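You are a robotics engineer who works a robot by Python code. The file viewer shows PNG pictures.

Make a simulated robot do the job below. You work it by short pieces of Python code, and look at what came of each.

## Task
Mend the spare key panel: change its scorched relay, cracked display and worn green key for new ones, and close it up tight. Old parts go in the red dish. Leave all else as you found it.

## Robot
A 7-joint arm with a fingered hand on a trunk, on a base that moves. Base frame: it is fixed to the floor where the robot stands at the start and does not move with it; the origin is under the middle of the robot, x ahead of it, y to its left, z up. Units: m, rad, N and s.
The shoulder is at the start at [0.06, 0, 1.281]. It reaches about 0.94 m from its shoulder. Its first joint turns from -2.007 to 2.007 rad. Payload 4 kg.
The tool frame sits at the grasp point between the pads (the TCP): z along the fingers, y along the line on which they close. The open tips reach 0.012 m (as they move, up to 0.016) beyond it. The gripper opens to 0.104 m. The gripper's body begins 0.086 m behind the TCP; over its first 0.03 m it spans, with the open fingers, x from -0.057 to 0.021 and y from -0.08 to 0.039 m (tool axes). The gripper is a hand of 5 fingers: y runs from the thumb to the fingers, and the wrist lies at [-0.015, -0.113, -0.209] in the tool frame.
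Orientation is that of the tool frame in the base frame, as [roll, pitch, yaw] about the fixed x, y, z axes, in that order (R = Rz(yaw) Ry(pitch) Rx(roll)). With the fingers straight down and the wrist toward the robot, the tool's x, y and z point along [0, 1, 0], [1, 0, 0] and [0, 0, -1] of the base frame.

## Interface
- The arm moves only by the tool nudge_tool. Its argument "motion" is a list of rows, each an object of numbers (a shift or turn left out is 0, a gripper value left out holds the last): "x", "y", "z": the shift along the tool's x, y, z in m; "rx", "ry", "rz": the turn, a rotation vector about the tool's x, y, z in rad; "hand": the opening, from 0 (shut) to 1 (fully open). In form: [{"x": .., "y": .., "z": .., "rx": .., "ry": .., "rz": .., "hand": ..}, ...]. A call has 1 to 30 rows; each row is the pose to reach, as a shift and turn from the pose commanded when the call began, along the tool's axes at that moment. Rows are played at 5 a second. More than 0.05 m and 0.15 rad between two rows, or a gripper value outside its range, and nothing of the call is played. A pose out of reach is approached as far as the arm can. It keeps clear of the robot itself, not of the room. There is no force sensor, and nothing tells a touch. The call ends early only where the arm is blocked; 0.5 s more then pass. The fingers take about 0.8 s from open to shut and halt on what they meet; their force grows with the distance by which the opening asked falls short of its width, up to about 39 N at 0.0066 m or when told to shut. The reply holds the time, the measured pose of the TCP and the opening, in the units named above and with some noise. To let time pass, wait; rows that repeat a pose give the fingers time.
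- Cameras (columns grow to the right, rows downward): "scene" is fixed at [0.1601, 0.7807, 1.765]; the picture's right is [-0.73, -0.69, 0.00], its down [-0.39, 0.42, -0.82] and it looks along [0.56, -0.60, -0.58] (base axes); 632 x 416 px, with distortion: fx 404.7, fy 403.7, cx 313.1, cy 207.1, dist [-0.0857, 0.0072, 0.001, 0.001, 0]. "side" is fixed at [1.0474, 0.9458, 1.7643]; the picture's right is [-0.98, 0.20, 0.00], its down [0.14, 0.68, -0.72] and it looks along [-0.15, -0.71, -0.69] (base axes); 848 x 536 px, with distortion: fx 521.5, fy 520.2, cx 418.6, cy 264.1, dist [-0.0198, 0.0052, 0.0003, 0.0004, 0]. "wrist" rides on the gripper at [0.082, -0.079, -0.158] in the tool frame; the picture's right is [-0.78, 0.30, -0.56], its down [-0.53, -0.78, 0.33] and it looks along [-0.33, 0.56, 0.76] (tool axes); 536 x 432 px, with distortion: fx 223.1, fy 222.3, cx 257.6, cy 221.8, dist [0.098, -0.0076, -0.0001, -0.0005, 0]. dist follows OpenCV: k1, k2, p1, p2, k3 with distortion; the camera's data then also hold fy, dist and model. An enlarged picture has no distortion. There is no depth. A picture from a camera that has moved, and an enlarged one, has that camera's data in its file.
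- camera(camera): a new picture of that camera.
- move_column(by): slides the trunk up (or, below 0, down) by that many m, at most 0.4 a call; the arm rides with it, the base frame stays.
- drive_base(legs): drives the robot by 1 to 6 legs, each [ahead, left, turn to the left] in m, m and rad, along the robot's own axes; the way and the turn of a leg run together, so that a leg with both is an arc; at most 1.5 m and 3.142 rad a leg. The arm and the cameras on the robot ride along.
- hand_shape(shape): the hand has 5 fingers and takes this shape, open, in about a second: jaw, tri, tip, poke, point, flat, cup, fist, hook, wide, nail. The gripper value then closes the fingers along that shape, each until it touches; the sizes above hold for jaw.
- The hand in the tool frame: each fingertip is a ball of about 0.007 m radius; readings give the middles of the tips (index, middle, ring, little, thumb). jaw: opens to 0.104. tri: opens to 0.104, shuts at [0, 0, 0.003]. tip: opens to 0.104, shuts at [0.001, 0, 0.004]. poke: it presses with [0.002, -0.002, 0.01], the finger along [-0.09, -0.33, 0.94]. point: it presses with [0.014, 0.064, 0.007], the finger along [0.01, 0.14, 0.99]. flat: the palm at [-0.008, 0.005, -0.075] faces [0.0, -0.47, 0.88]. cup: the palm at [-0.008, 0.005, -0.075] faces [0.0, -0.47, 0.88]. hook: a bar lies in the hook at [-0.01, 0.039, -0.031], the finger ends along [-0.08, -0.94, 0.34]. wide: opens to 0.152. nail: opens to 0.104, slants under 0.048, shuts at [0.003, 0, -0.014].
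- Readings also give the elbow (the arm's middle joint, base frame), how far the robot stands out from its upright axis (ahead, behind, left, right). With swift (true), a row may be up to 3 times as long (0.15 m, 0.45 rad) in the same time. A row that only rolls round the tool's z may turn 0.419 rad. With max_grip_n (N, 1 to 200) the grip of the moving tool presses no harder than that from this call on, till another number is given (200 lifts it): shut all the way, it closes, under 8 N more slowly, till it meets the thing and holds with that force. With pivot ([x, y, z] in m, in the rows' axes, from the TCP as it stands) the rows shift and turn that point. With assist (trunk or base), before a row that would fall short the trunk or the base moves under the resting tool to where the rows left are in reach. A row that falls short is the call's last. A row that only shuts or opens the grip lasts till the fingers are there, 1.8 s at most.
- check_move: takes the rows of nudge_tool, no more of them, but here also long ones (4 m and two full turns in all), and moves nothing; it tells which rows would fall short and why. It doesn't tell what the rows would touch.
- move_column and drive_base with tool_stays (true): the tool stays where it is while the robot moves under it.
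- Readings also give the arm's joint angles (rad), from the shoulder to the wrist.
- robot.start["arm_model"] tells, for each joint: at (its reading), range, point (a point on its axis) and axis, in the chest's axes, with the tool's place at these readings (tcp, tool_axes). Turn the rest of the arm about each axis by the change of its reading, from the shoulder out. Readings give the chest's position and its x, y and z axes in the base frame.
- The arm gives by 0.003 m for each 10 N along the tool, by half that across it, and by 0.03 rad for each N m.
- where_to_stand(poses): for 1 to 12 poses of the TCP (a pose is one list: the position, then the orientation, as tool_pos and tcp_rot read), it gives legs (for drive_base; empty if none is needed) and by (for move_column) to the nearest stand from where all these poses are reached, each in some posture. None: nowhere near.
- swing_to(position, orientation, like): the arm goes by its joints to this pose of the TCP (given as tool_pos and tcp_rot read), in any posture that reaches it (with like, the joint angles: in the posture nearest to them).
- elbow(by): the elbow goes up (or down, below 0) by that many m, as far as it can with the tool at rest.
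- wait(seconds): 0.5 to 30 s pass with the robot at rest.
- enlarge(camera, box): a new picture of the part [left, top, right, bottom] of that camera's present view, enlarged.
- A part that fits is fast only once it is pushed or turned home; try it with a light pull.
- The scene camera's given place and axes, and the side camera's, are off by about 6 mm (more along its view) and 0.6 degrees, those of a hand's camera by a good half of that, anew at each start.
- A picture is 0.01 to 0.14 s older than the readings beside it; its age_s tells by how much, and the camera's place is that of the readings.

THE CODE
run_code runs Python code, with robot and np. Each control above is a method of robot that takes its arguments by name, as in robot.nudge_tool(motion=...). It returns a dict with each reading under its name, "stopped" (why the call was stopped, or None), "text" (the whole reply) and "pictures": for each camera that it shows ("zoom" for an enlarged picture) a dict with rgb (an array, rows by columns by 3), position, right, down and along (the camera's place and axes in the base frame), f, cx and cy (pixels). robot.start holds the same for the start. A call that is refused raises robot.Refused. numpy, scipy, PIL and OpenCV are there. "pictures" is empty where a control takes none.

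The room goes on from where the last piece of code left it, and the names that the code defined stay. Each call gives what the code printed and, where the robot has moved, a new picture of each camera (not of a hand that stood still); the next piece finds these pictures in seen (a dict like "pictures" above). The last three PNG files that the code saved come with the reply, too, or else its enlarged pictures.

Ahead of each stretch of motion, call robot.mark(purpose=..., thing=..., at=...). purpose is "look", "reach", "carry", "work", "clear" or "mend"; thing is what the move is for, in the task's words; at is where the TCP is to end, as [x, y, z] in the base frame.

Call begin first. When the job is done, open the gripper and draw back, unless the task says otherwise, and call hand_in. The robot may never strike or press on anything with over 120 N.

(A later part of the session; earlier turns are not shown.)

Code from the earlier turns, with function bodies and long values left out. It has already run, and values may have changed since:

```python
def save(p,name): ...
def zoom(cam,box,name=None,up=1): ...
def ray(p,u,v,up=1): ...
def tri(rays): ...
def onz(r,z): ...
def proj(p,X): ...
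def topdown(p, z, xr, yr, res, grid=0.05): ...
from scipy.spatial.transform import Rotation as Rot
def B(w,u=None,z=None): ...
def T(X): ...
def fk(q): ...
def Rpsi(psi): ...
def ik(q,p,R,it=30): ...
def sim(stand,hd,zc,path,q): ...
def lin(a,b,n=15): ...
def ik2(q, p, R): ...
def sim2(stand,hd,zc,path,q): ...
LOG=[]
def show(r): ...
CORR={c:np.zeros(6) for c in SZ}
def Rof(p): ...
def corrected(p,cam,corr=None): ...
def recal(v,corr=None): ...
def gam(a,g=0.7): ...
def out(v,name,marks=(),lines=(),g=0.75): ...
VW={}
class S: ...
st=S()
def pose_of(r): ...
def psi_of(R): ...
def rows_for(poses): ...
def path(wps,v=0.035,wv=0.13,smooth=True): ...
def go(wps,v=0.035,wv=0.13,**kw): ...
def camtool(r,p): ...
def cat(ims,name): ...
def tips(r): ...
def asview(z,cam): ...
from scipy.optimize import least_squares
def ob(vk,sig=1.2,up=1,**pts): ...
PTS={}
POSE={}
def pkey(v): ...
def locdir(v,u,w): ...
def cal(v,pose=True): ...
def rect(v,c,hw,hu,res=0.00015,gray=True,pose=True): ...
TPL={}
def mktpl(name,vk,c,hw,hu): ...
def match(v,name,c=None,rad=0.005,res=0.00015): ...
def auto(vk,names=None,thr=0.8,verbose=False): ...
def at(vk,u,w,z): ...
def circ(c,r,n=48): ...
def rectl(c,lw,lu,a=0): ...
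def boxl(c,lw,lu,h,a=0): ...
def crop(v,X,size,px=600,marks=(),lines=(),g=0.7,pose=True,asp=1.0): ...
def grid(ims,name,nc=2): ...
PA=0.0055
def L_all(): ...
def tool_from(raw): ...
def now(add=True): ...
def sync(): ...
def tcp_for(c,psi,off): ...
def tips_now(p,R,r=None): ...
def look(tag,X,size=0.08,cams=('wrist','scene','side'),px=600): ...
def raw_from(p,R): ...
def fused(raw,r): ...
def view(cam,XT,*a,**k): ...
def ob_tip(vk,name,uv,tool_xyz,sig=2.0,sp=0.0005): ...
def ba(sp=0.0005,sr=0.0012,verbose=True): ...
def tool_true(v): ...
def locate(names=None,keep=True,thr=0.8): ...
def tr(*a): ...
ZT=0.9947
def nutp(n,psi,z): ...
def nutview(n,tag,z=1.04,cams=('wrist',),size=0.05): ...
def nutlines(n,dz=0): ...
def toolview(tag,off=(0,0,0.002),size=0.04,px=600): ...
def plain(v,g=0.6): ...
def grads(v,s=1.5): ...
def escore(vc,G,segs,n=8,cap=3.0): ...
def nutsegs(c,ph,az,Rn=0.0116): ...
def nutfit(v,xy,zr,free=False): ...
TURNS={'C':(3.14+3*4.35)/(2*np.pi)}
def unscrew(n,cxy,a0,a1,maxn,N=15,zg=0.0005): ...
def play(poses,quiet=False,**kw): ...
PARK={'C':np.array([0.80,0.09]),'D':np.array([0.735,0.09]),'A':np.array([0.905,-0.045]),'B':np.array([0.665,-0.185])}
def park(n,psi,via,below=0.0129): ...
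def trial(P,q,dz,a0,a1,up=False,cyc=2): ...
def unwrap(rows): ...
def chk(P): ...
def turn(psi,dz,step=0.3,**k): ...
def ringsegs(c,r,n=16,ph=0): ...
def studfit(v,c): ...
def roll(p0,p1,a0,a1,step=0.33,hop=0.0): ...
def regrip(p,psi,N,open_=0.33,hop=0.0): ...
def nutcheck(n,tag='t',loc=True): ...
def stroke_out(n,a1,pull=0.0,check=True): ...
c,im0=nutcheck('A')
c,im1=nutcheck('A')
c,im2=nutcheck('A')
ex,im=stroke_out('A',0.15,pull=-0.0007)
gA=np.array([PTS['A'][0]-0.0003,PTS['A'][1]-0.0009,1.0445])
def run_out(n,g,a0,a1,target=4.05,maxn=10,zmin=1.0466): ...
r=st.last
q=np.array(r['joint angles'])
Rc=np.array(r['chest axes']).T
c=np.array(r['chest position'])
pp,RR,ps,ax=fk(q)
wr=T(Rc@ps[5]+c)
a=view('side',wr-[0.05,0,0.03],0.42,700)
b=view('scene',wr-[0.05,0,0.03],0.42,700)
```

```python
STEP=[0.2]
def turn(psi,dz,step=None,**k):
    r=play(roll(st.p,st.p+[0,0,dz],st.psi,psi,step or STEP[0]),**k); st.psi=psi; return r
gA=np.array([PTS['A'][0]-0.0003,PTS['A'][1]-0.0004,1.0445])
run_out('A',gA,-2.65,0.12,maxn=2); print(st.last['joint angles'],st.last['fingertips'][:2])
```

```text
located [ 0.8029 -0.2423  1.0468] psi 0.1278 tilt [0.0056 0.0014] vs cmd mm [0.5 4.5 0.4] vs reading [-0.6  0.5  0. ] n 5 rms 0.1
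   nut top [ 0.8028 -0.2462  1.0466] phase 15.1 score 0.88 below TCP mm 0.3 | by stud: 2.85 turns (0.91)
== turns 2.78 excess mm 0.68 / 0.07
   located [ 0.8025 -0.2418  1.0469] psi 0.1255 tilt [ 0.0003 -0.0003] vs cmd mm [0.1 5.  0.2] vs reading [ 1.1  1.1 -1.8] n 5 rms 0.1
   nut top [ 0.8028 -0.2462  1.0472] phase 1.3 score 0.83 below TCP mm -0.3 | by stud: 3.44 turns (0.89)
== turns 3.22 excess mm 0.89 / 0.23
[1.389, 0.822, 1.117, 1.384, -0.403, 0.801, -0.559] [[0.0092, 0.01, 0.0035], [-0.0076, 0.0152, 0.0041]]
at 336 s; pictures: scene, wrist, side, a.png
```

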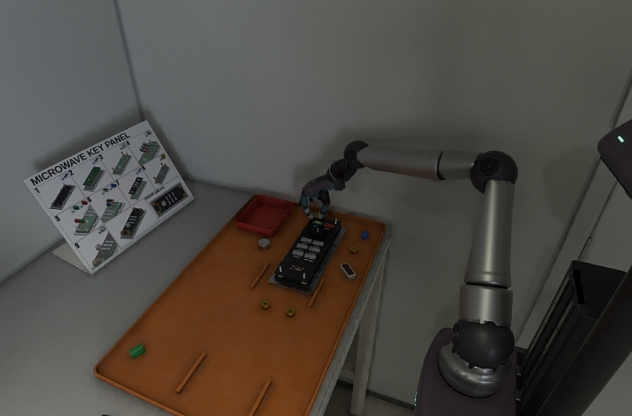

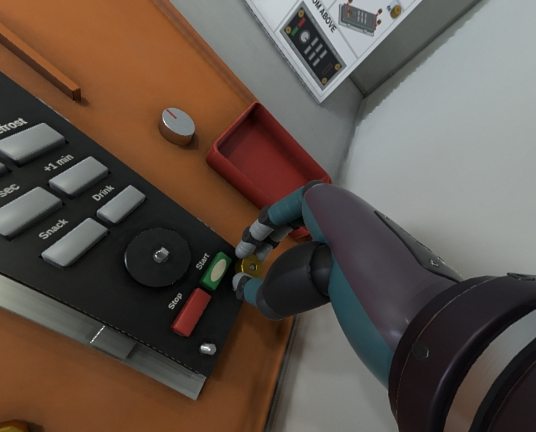

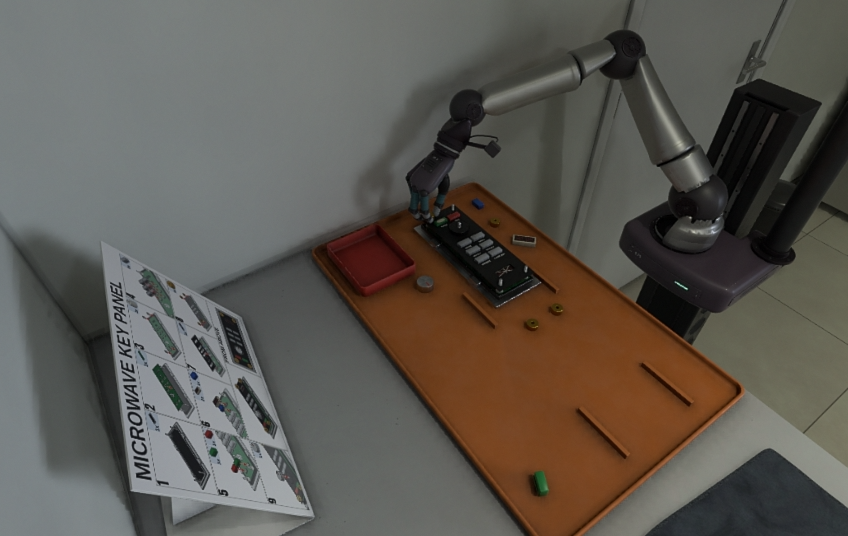

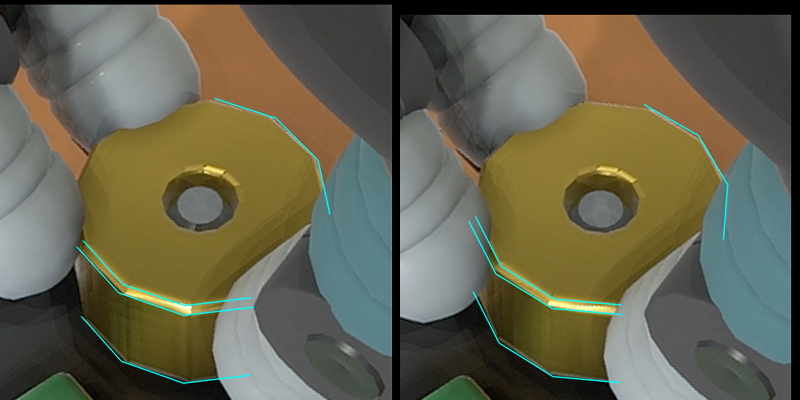

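```python
def compA(psi): return np.array([0,-0.004*np.clip((psi+1.6)/1.72,0,1),0])
def sweep(base0,base1,a0,a1,comp,step=0.146):
    n=int(np.ceil(abs(a1-a0)/step)); return [(np.array(base0)+(np.array(base1)-base0)*s+comp(a0+(a1-a0)*s),Rpsi(a0+(a1-a0)*s),None) for s in np.arange(1,n+1)/n]
ims=[]
for last in (False,True):
    top=1.0431+0.001*TURNS['A']; g=np.array([gA[0],gA[1],top+0.0012])
    regrip(g,-2.65,13,hop=0.001)
    r=play(sweep(g,g+[0,0,0.0022 if last else -0.0002],-2.65,0.15,compA)); st.psi=0.15; TURNS['A']+=2.8/(2*np.pi); print(r['fingertips'][:2])
    c,im=nutcheck('A'); ims.append(im)
    if abs(st.loc[0][1]-PTS['A'][1])>0.003: break
grid(ims,'a.png',2); print(TURNS)
```

```text
t=345.3 [ 0.8023 -0.2456  1.0493] psi 0.156 gap 0.0136 err mm [-0.1  5.2  2. ] mrad [-2. -7.  6.] 
[[0.0096, 0.0135, 0.0041], [-0.0085, 0.0147, 0.0045]]
   located [ 0.8025 -0.2455  1.0479] psi 0.1550 tilt [ 0.0076 -0.0021] vs cmd mm [0.2 5.2 0.5] vs reading [ 0.2  0.  -1.4] n 6 rms 0.2
   nut top [ 0.8027 -0.2464  1.0476] phase 7.2 score 0.91 below TCP mm 0.3 | by stud: 3.58 turns (0.84)
t=355.0 [ 0.8024 -0.2474  1.0509] psi 0.160 gap 0.0136 err mm [0.1 3.3 0.7] mrad [ 1. -2. 10.] 
[[0.0096, 0.0123, 0.0039], [-0.0075, 0.0138, 0.0035]]
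   located [ 0.8032 -0.2467  1.0496] psi 0.1590 tilt [0.0025 0.0018] vs cmd mm [ 0.8  4.  -0.5] vs reading [ 0.8  0.7 -1.3] n 5 rms 0.1
   nut top [ 0.8026 -0.2464  1.0508] phase 24.9 score 0.80 below TCP mm -1.2 | by stud: 6.66 turns (0.30)
{'C': 4.653690536007019, 'D': 4.4881693951914485, 'B': 4.0951411146833125, 'A': 4.109380630632738}
at 355 s; pictures: scene, wrist, side, a.png
```

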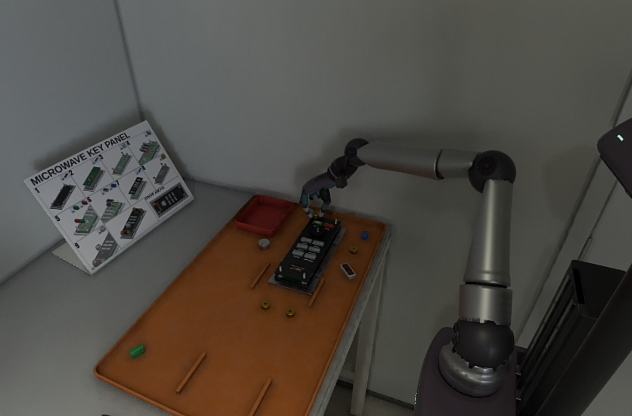

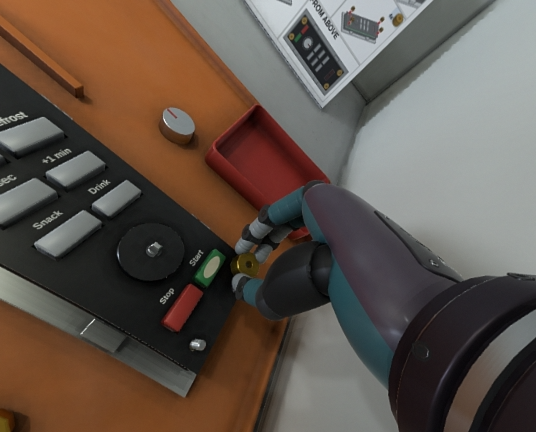

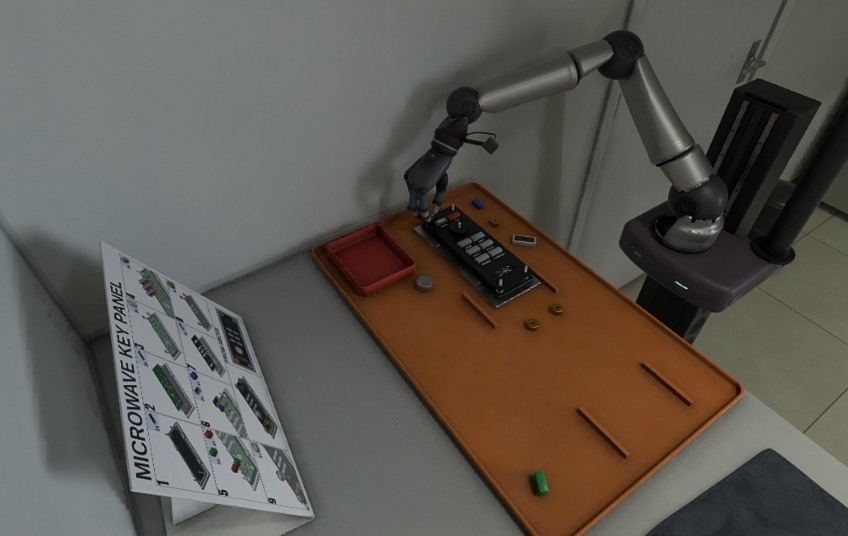

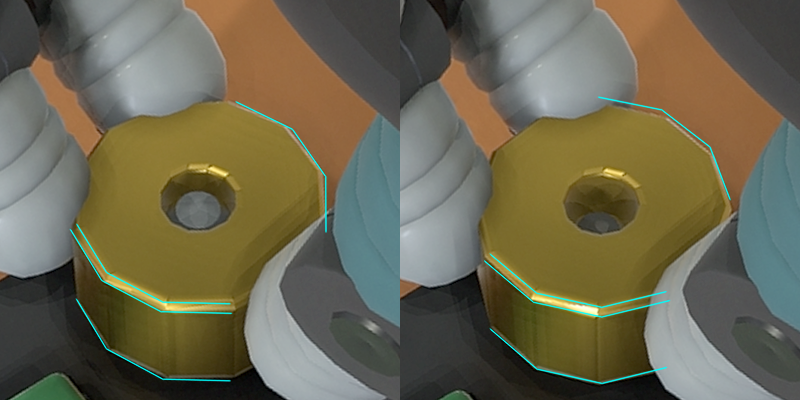

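```python
robot.mark(purpose='carry',thing='thumb nut',at=B(*PARK['A'],1.007).tolist())
p0=st.p.copy()
P=np.array([*PARK['A'],ZT+0.0125])
r=go([(p0+[0,0,0.009],0.15,None,0.003),(p0+[0,0,0.021],0.15,None,0.006),((0.85,-0.15,1.072),0.08),((0.895,-0.06,1.055),0.0),(P+[0,0,0.02],0.0),(P+[0,0,0.005],0.0,None,0.01),(P,0.0,None,0.003)])
print(r['joint angles']); st.psi=0.0
vs=look('t2',P-[0,0,0.005],0.06,cams=('scene','side'))
grid([crop(w,P-[0,0,0.005],0.06,400,lines=[circ([*PARK['A'],ZT],0.0116),circ([*PARK['A'],ZT+0.012],0.0116)]) for w in vs],'a.png',2)
VW['s5']=view('side',(0.77,-0.125,1.02),0.22,900,1.4); VW['c5']=view('scene',(0.77,-0.125,1.02),0.25,900,1.2)
out(VW['c5'],'b.png')
```

```text
t=358.8 [ 0.904  -0.045   1.0082] psi 0.002 gap 0.0155 err mm [-1.  0.  1.] mrad [1. 1. 2.] 
[0.766, 0.672, 0.737, 1.501, -0.539, 0.51, 0.101]
at 359 s; pictures: scene, wrist, side, a.png, b.png
```

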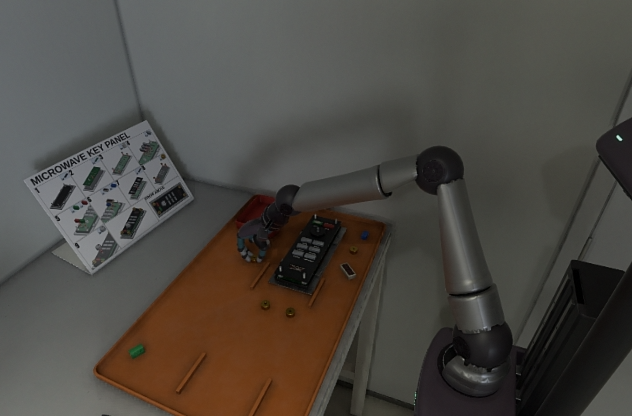

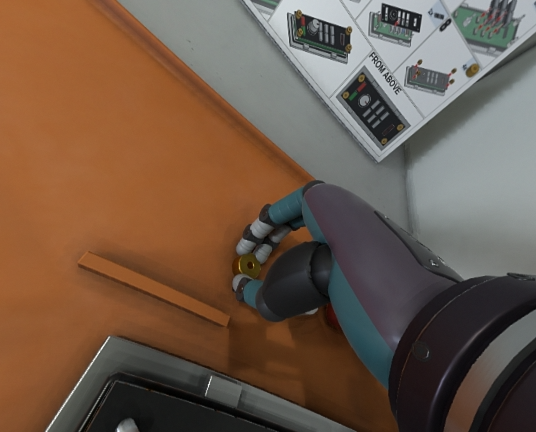

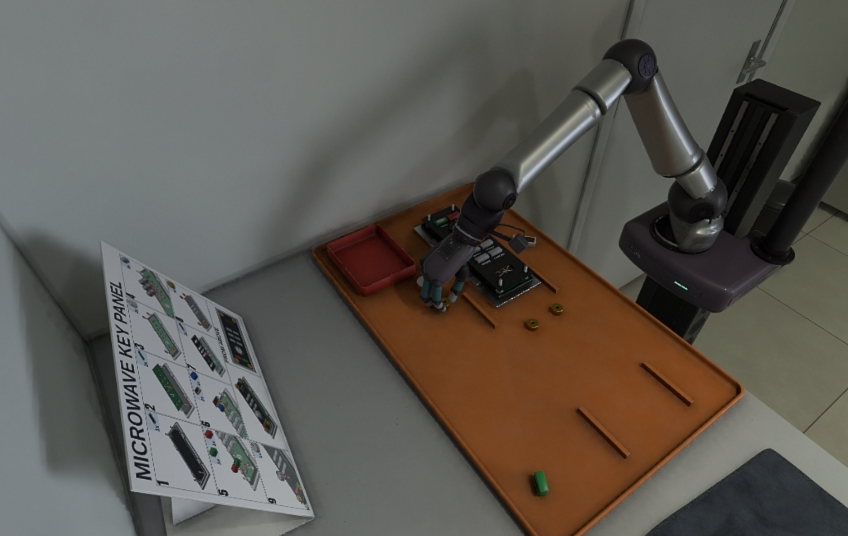

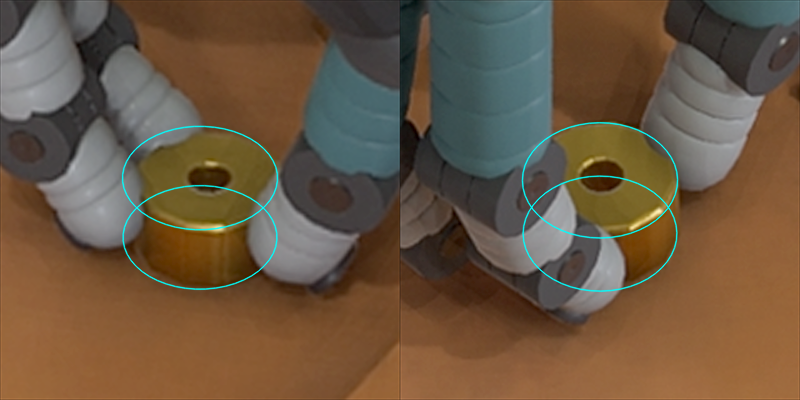

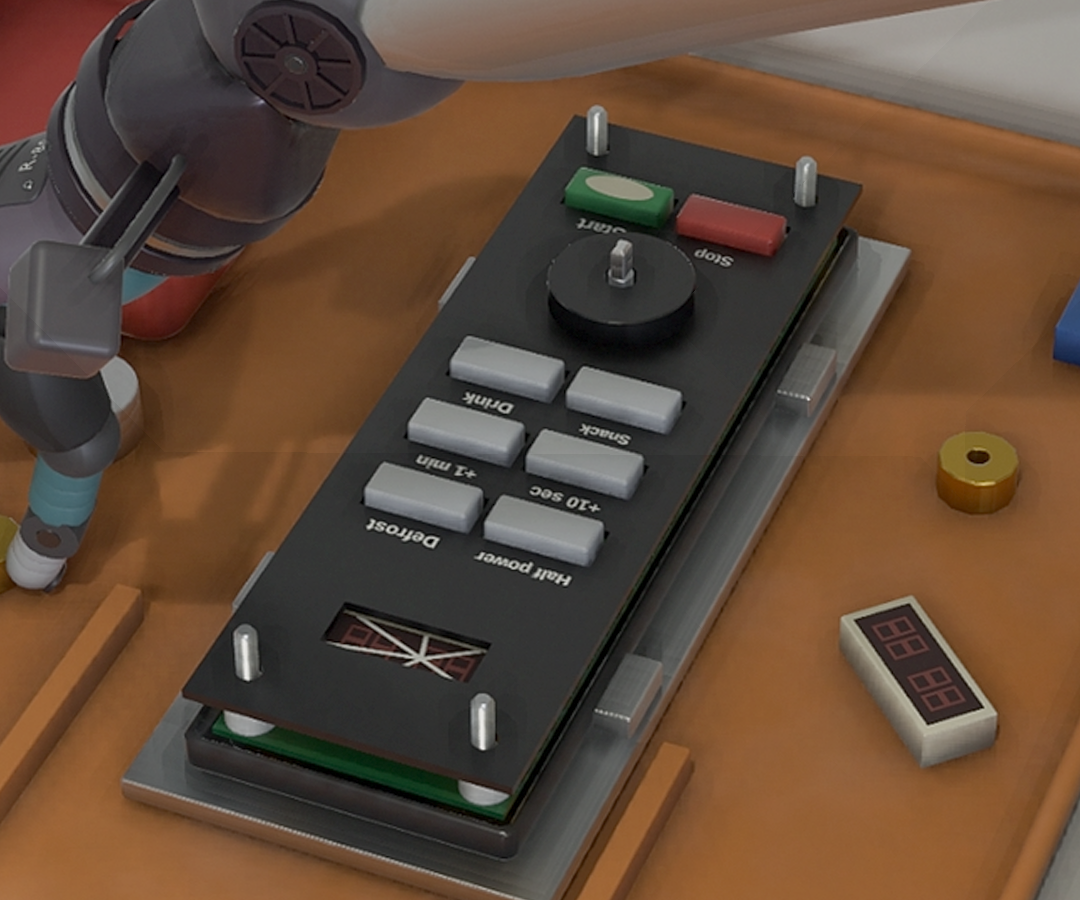

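```python
robot.mark(purpose='clear',thing='thumb nut',at=B(st.p+[0,0,0.03]).tolist())
play([(st.p,st.R,0.36)],quiet=True)
ba()
print({n:PTS[n] for n in ['A','B','C','D','pB','pC','pD','p1','Tkm']})
VW['s6']=view('side',(0.775,0.31,1.0),0.2,700,1.3); VW['c6']=view('scene',(0.775,0.31,1.0),0.2,700,1.3)
L=boxl((0.6935,0.3145,1.0067),0.008,0.097,0.012,PA)+boxl((0.8545,0.3150,1.0067),0.008,0.097,0.012,PA)
grid([crop(VW[k],(w,0.315,1.0),0.07,400,lines=L,asp=1.8) for k in ('s6','c6') for w in (0.6935,0.8545)],'a.png',2)
```

```text
wrist [ 7.3  4.8  4.7  4.3 -0.   1.5] +- [1.  1.  1.  0.3 0.3 0.4]
scene [-1.5 -8.5 -6.2 -0.7 -0.8  5.1] +- [1.4 1.4 1.  1.5 1.5 1.3]
side [-2.9  3.7  4.6  0.6  3.  -3.6] +- [1.3 2.1 1.2 2.3 1.5 1.3]
pose rms mrad [0.34 0.23 0.46] mm [0.35 0.55 0.21]
rms px 0.7781990392883148 n 193
  out ('w0a', 'Lsn') [-0.3  4.5] mm [-0.1  1.5]
{'A': array([ 0.8021, -0.2463,  1.0442]), 'B': array([ 0.7362, -0.2467,  1.0442]), 'C': array([ 0.8011, -0.0042,  1.0442]), 'D': array([ 0.735 , -0.0044,  1.0442]), 'pB': array([ 0.723 , -0.2593,  1.0316]), 'pC': array([0.8132, 0.0098, 1.0316]), 'pD': array([0.722 , 0.008 , 1.0315]), 'p1': array([ 0.7784, -0.0964,  1.0315]), 'Tkm': array([ 0.7688, -0.1718,  1.0586])}
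at 360 s; pictures: scene, wrist, side, a.png
```

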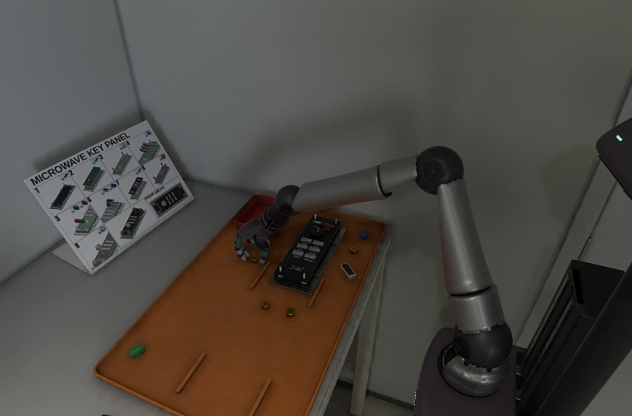

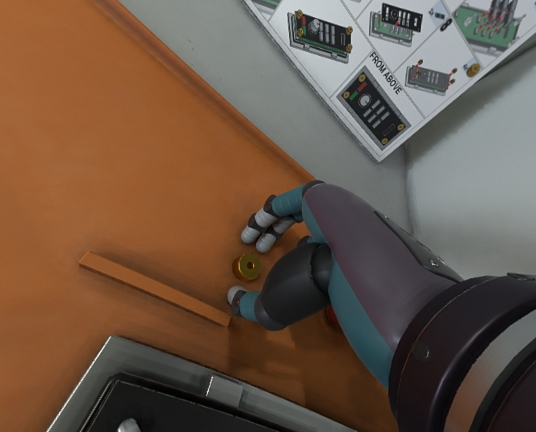

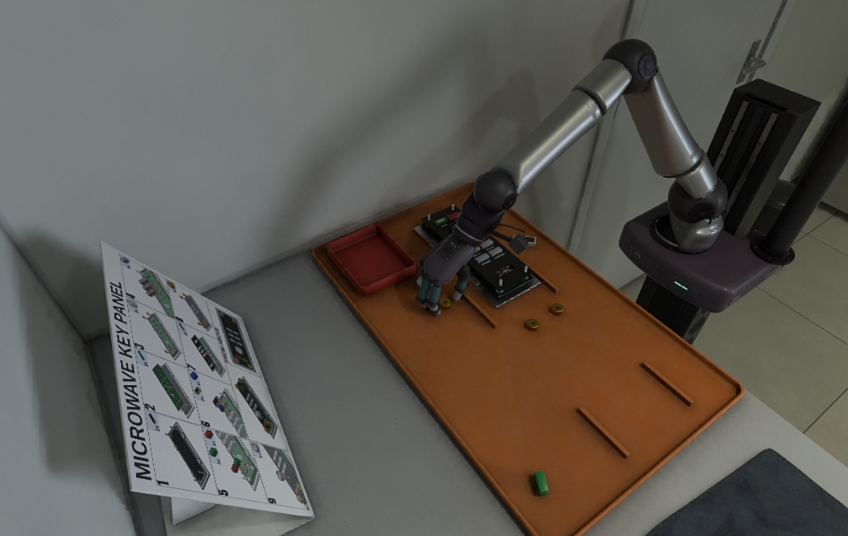

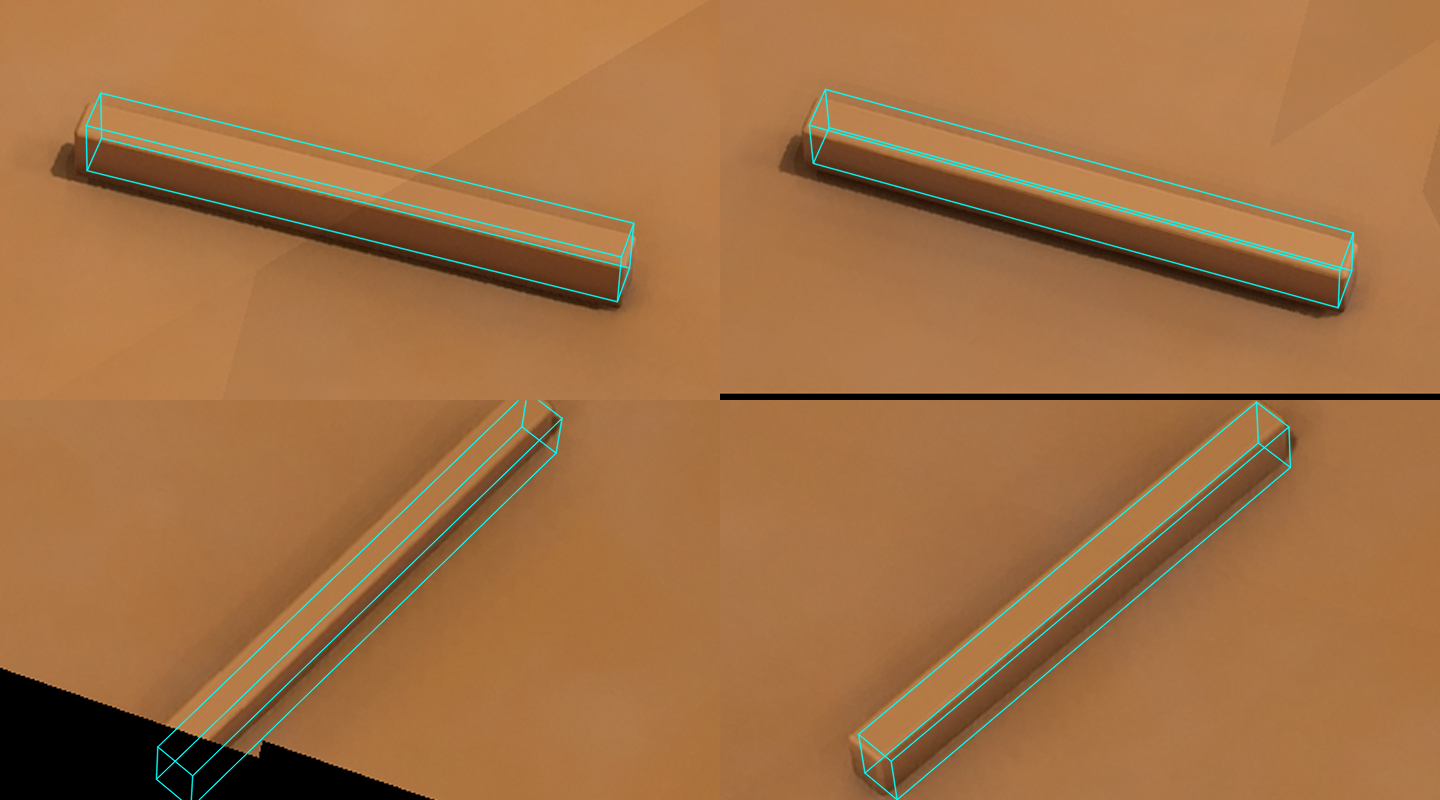

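```python
def Rplate(psi): return Rpsi(psi)@Rot.from_rotvec([-0.02,0,0]).as_matrix()
PG=np.array([0.7689,-0.1365,1.0305])
robot.mark(purpose='reach',thing='face plate',at=B(PG).tolist())
wps=[(st.p+[0,0,0.025],0.0,None,0.014),((0.89,-0.055,1.068),0.0,0.5),((0.78,-0.13,1.072),Rplate(PA),0.95),(PG+[0,0,0.018],Rplate(PA),1.0,0.012)]
r=go(wps); print(r['fingertips'],r['joint angles'])
p,R=locate(keep=False); tp=tips_now(p,R); print(tp)
vs=look('t2',PG,0.14,cams=('scene','wrist'),px=700)
grid([crop(w,PG,0.14,650,marks=tp) for w in vs],'a.png',2)
```

```text
t=363.0 [ 0.7693 -0.1369  1.0469] psi 0.009 gap 0.0989 err mm [ 0.4 -0.4 -1.6] mrad [4. 1. 4.] 
[[0.007, 0.0555, 0.0045], [-0.0077, 0.0587, 0.005], [-0.0252, -0.0064, -0.0553], [-0.0369, -0.008, -0.0622], [0.0005, -0.0593, 0.0007]] [1.445, 0.501, 1.115, 1.782, -0.251, 0.525, -0.354]
   located [ 0.7703 -0.1359  1.0471] psi 0.0080 tilt [0.0182 0.0033] vs cmd mm [ 1.4  0.6 -1.4] vs reading [1.  0.9 0.2] n 8 rms 0.5
[[ 0.8258 -0.1285  1.0437]
 [ 0.8291 -0.1431  1.0432]
 [ 0.711  -0.1359  1.0454]]
at 363 s; pictures: scene, wrist, side, a.png
```

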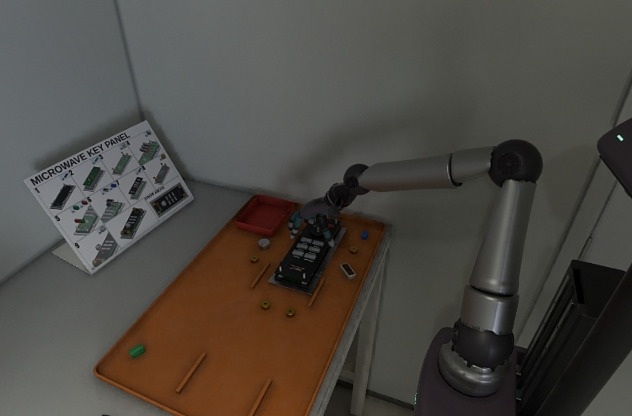

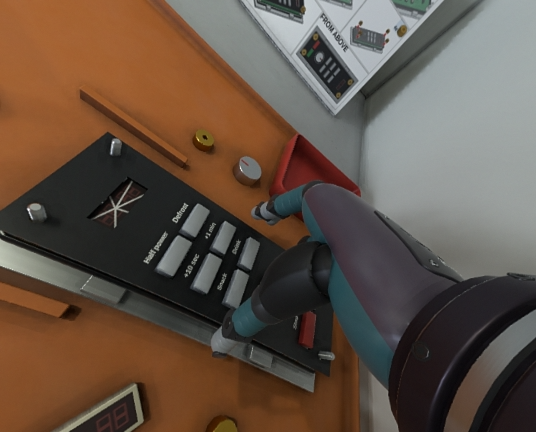

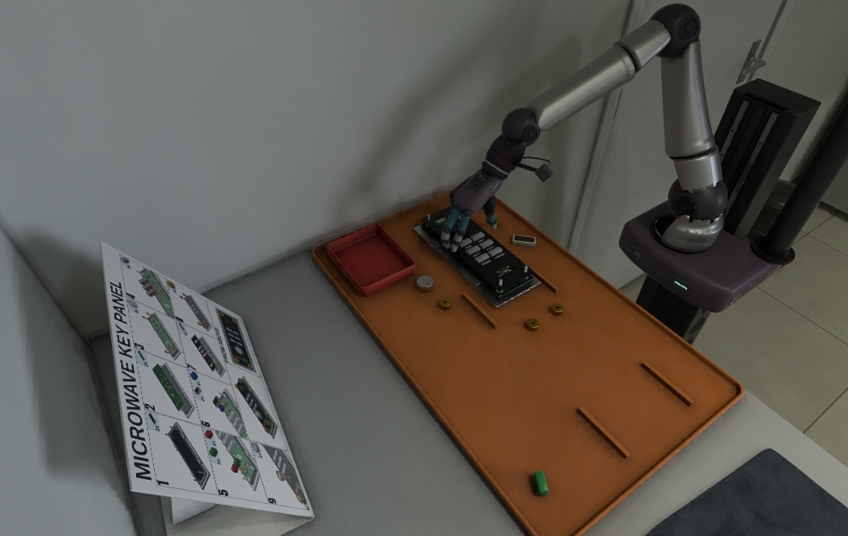

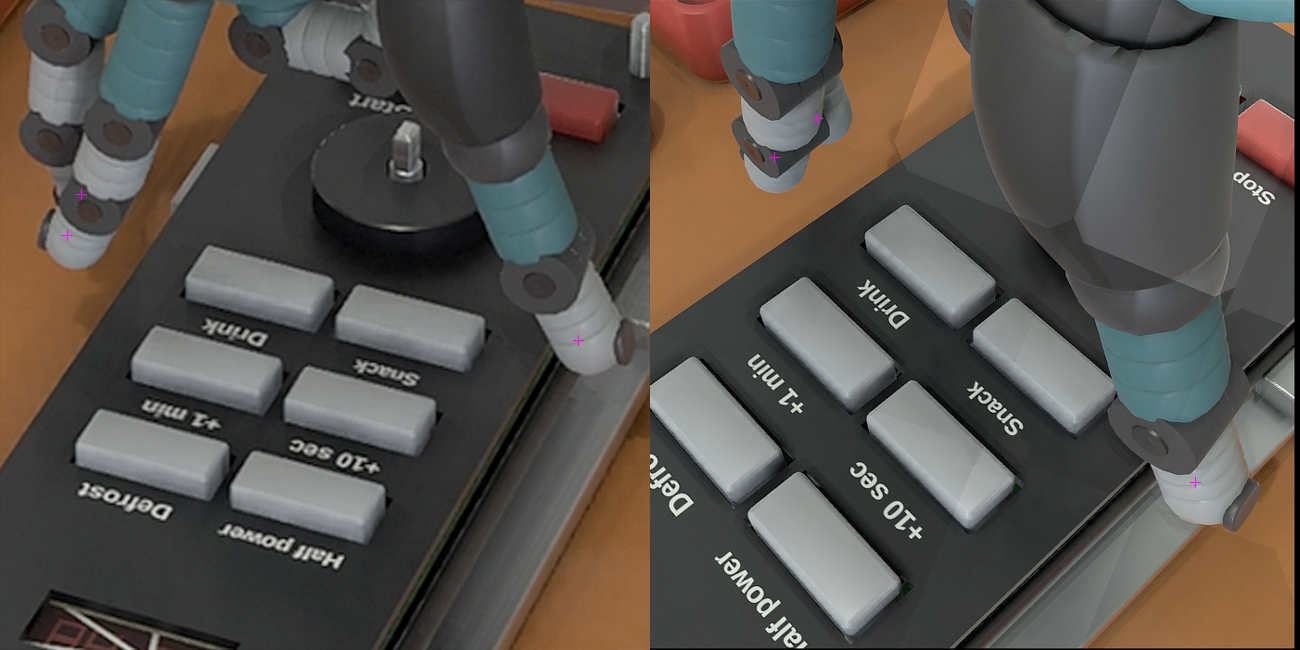

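```python
PG=np.array([0.7683,-0.1368,1.0310])
PR=np.array([0.7755+0.011,0.3145,1.0055])
print(chk(path([(PG+[0,0,0.05],Rplate(PA)),((0.78,0.10,1.085),Rplate(0.8)),(PR+[0,0,0.05],Rplate(np.pi/2+PA)),(PR,Rplate(np.pi/2+PA))],0.04,0.145)))
r=go([(PG+[0,0,0.005],Rplate(PA),None,0.008),(PG,Rplate(PA),None,0.005)])
robot.mark(purpose='work',thing='face plate',at=B(PG+[0,0,0.04]).tolist())
r=play([(st.p,st.R,0.7)],max_grip_n=10); print(r['fingertips'])
PGRIP=locate(keep=False); tp=tips_now(*PGRIP); print(tp)
vs=look('p1',PG,0.14,cams=('scene','wrist'),px=700)
grid([crop(w,PG,0.14,650,marks=tp) for w in vs],'a.png',2)
```

```text
every row is in reach
t=364.0 [ 0.7684 -0.1367  1.0311] psi 0.009 gap 0.0989 err mm [0.1 0.1 0.1] mrad [4. 1. 4.] 
t=365.4 [ 0.7683 -0.1368  1.0307] psi 0.008 gap 0.0916 err mm [ 0.  -0.  -0.3] mrad [2. 1. 3.] 
[[0.0091, 0.0514, 0.0046], [-0.0076, 0.0508, 0.0038], [-0.0248, -0.0064, -0.0615], [-0.0363, -0.0073, -0.0675], [-0.0001, -0.0524, 0.004]]
   located [ 0.7693 -0.1369  1.0294] psi 0.0070 tilt [0.0166 0.0026] vs cmd mm [ 1.  -0.1 -1.6] vs reading [ 1.  -0.1 -1.3] n 8 rms 0.7
[[ 0.8207 -0.1274  1.0257]
 [ 0.8202 -0.1441  1.0264]
 [ 0.717  -0.1373  1.0245]]
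at 365 s; pictures: scene, wrist, side, a.png
```

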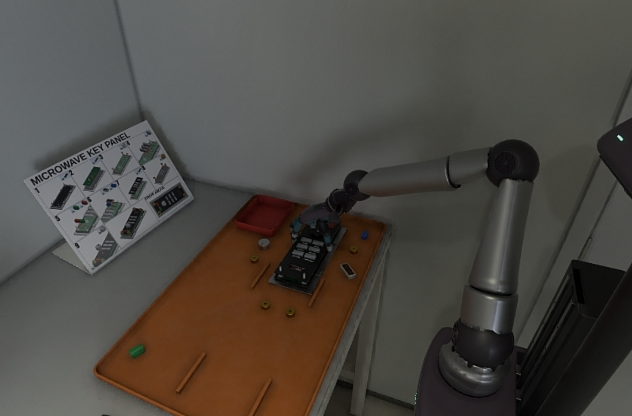

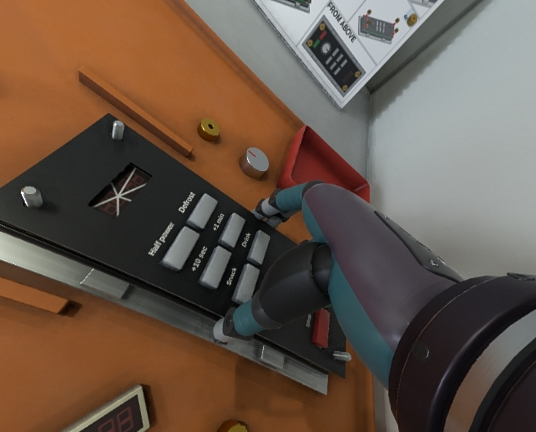

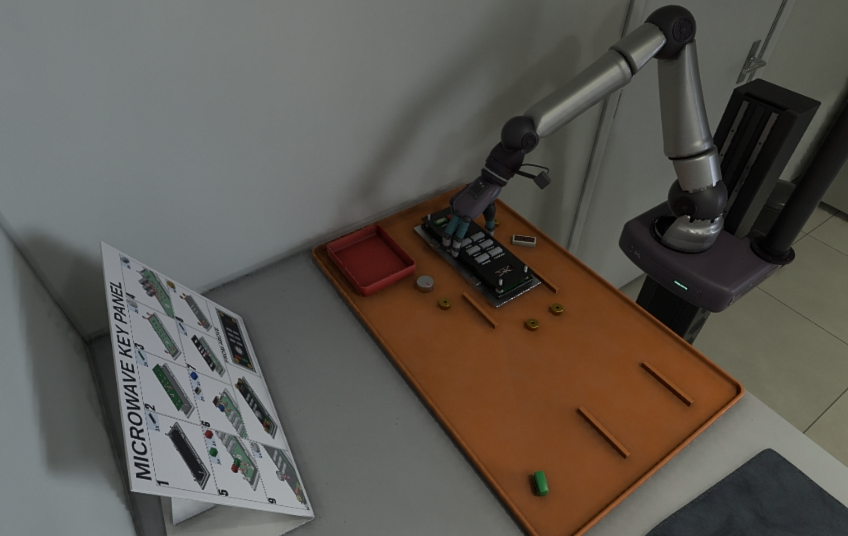

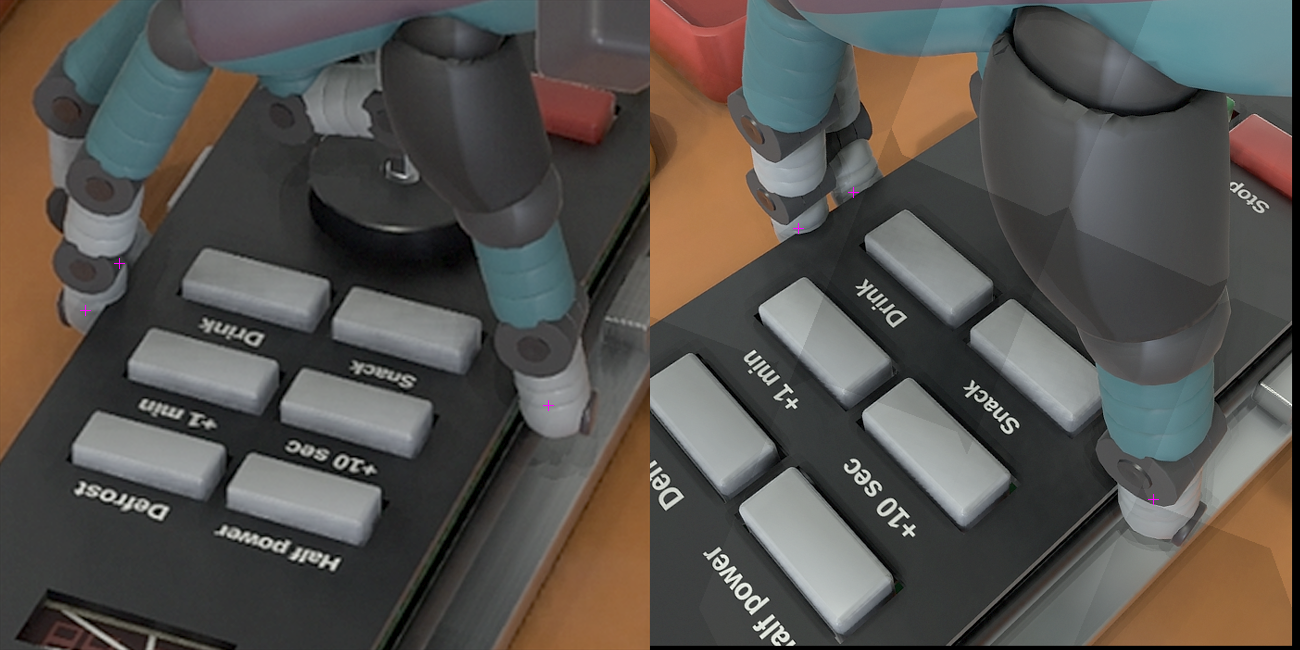

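```python
PLN=[n for n in TPL if n[0]=='L']
PL0={n:PTS[n].copy() for n in PLN}
def plate_in_hand(prev,rad=0.006):
    """the tool's pose in the frame in which the plate sits at its home place"""
    raw=robot.camera(camera='wrist')['pictures']['wrist']; p,R=tool_from(raw); pc=corrected(raw,'wrist'); ob_=[]
    for n in PLN:
        X=p+T(R@prev[1].T@B(PL0[n]-prev[0])); u,w=proj(pc,B(X))
        if not(8<u<528 and 8<w<424): continue
        sz=2.3*(max(TPL[n][1:3])+rad); v=view('wrist',X,sz,int(sz/0.00016)); v['raw']=raw_from(*prev); v['cam']='wrist'; POSE.pop(pkey(v),None)
        Y,s=match(v,n,PL0[n],rad=rad)
        if Y is not None and s>0.75: ob_.append((n,v,proj(cal(v),B(Y))))
    if len(ob_)<4: print('plate: only',len(ob_)); return None
    def res(x): return np.r_[np.ravel([(proj(recal(v,CORR['wrist']+x),B(PL0[n]))-uv) for n,v,uv in ob_])/0.5,x/0.05]
    s=least_squares(res,np.zeros(6),x_scale=0.001,loss='soft_l1'); v=ob_[0][1]; POSE[pkey(v)]=s.x; o=tool_true(v); POSE.pop(pkey(v))
    print('   plate in hand: tool at',o[0],'turn vs grip mrad',(T(Rot.from_matrix(o[1]@PGRIP[1].T).as_rotvec())*1000).round(1),'n',len(ob_),'rms %.2f'%(0.5*np.sqrt((s.fun[:-6]**2).mean())))
    return o
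ph0=plate_in_hand(PGRIP)
r=go([(st.p+[0,0,0.007],st.R,None,0.002)]); print(r['fingertips'])
ph=plate_in_hand(ph0)
vs=[view('scene',(0.77,-0.125,1.03),0.25,700,1.0)]
cat([plain(vs[0])],'a.png')
```

```text
plate in hand: tool at [ 0.7692 -0.1368  1.0294] turn vs grip mrad [ 2.1 16.7  0.6] n 7 rms 0.07
t=366.8 [ 0.7678 -0.1367  1.0375] psi 0.007 gap 0.0919 err mm [-0.5  0.1 -0.5] mrad [2. 0. 2.] 
[[0.0091, 0.0514, 0.0046], [-0.0076, 0.0508, 0.0038], [-0.0249, -0.0047, -0.0655], [-0.0367, -0.0044, -0.0707], [-0.0015, -0.0515, 0.0044]]
   plate in hand: tool at [ 0.7692 -0.1366  1.0297] turn vs grip mrad [49.5 25.3 -2.2] n 7 rms 0.10
at 367 s; pictures: scene, wrist, side, a.png
```

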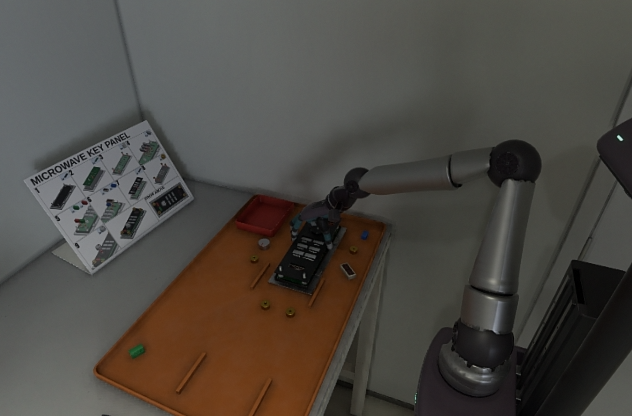

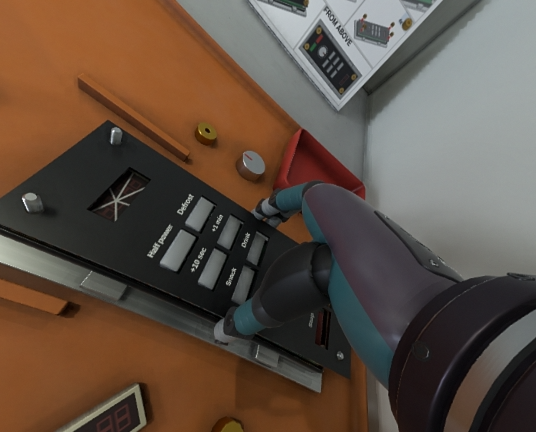

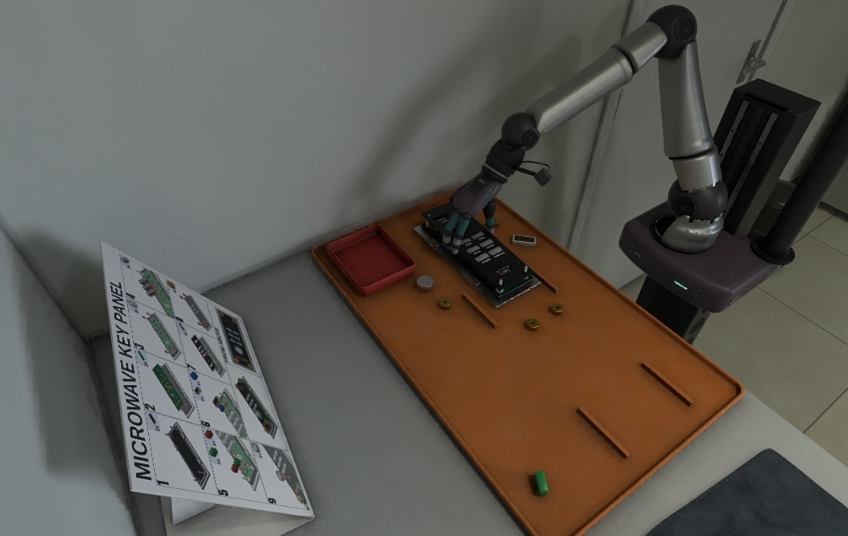

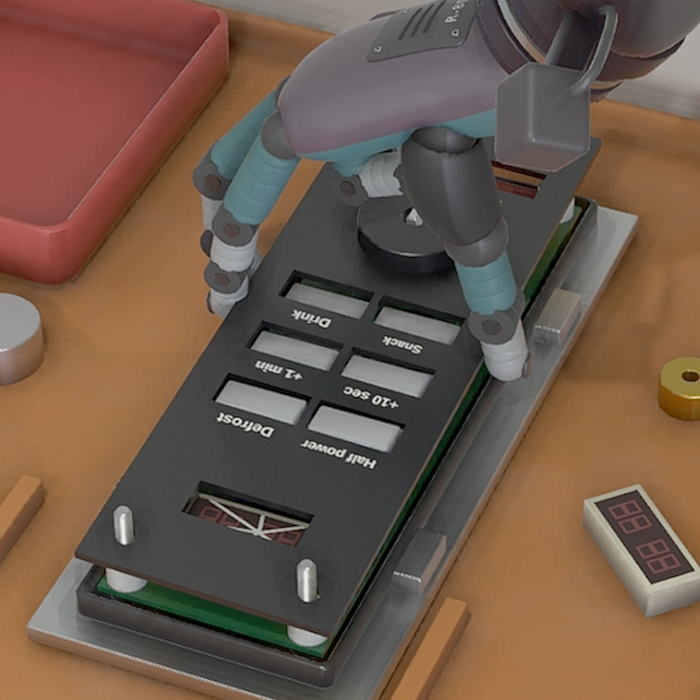

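```python
def rotT(v): return Rot.from_rotvec(B(np.array(v,float))).as_matrix()
def plate_world(ph):
    """where the plate's four holes are now"""
    p,R=tool_from(fused(robot.camera(camera='wrist')['pictures']['wrist'],st.last))
    o={n:p+T(R@ph[1].T@B(np.array([*PTS[n][:2],1.0315])-ph[0])) for n in 'ABCD'}
    print('   holes vs home mm',{n:((o[n]-[*PTS[n][:2],1.0315])*1000).round(1).tolist() for n in o}); return o
plate_world(ph)
r=go([(st.p+[0,0,0.003],rotT([0.05,0,0])@st.R,None,0.001)],max_grip_n=14); print(r['fingertips'])
ph=plate_in_hand(ph); plate_world(ph)
vs=[view('scene',(0.77,-0.125,1.03),0.25,700,1.0),view('side',(0.77,-0.125,1.03),0.22,700,1.3)]
cat([plain(v) for v in vs],'a.png')
```

```text
holes vs home mm {'A': [-1.4, -0.3, 14.5], 'B': [-1.4, -0.3, 12.6], 'C': [-1.3, -0.6, 2.3], 'D': [-1.3, -0.7, 0.4]}
t=367.8 [ 0.7679 -0.1364  1.0416] psi 0.004 gap 0.0909 err mm [-0.4  0.4  0.6] mrad [-1.  4. -0.] 
[[0.0076, 0.051, 0.0042], [-0.0085, 0.0485, 0.0049], [-0.0245, -0.0037, -0.066], [-0.0367, -0.0044, -0.0707], [-0.0005, -0.0516, 0.0037]]
   plate in hand: tool at [ 0.7693 -0.1366  1.0294] turn vs grip mrad [119.3  23.8  -2.3] n 7 rms 0.11
   holes vs home mm {'A': [-1.5, 0.8, 20.4], 'B': [-1.5, 0.8, 18.8], 'C': [-1.1, 0.1, 2.8], 'D': [-1.0, 0.2, 1.3]}
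at 368 s; pictures: scene, wrist, side, a.png
```

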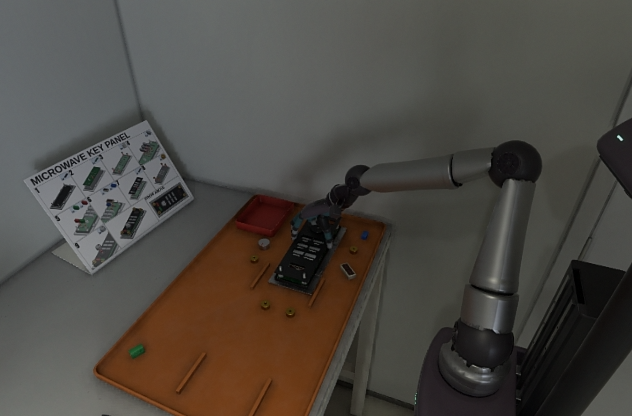

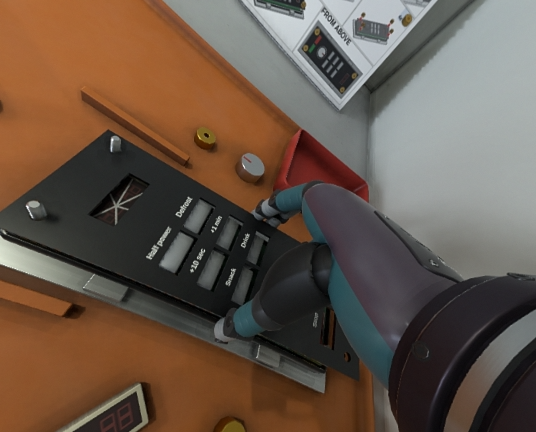

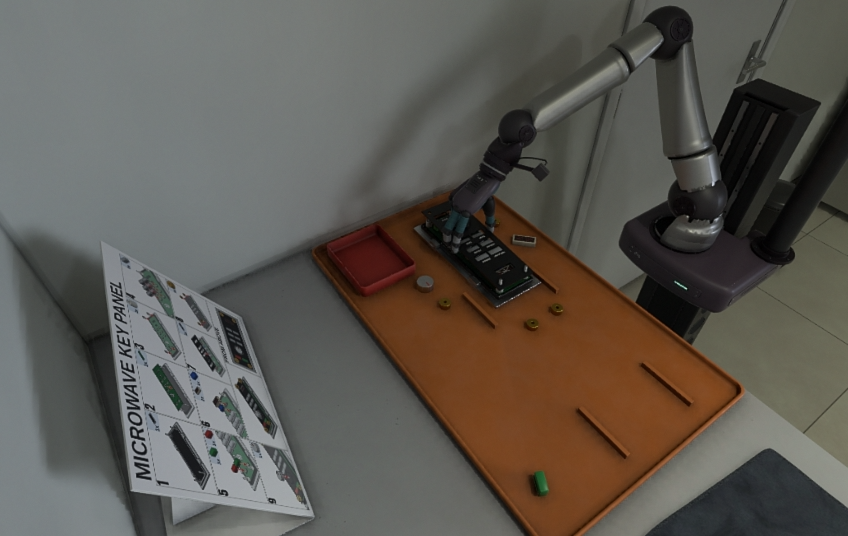

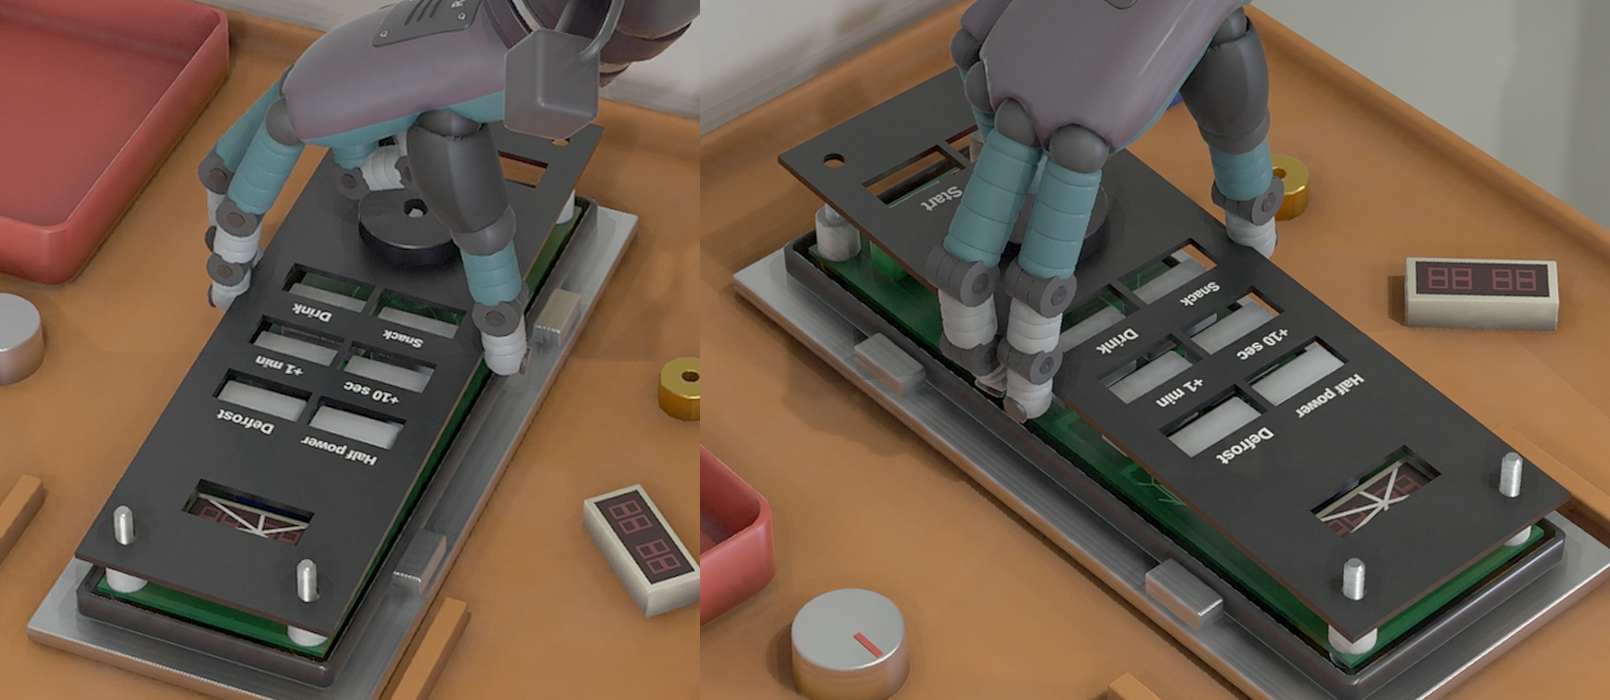

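```python
ims=[]
for n in 'CD':
    for cam in ('wrist','scene','side'):
        X=[*PTS[n][:2],1.033]; v=view(cam,X,0.035,400); ims.append(plain(v,0.5))
grid(ims,'a.png',3)
ims=[plain(view('wrist',(0.818,-0.136,1.042),0.06,500),0.55),plain(view('side',(0.818,-0.136,1.042),0.06,500),0.55),plain(view('scene',(0.769,-0.181,1.05),0.06,500),0.5)]
grid(ims,'b.png',3)
```

```text
at 368 s; pictures: a.png, b.png
```

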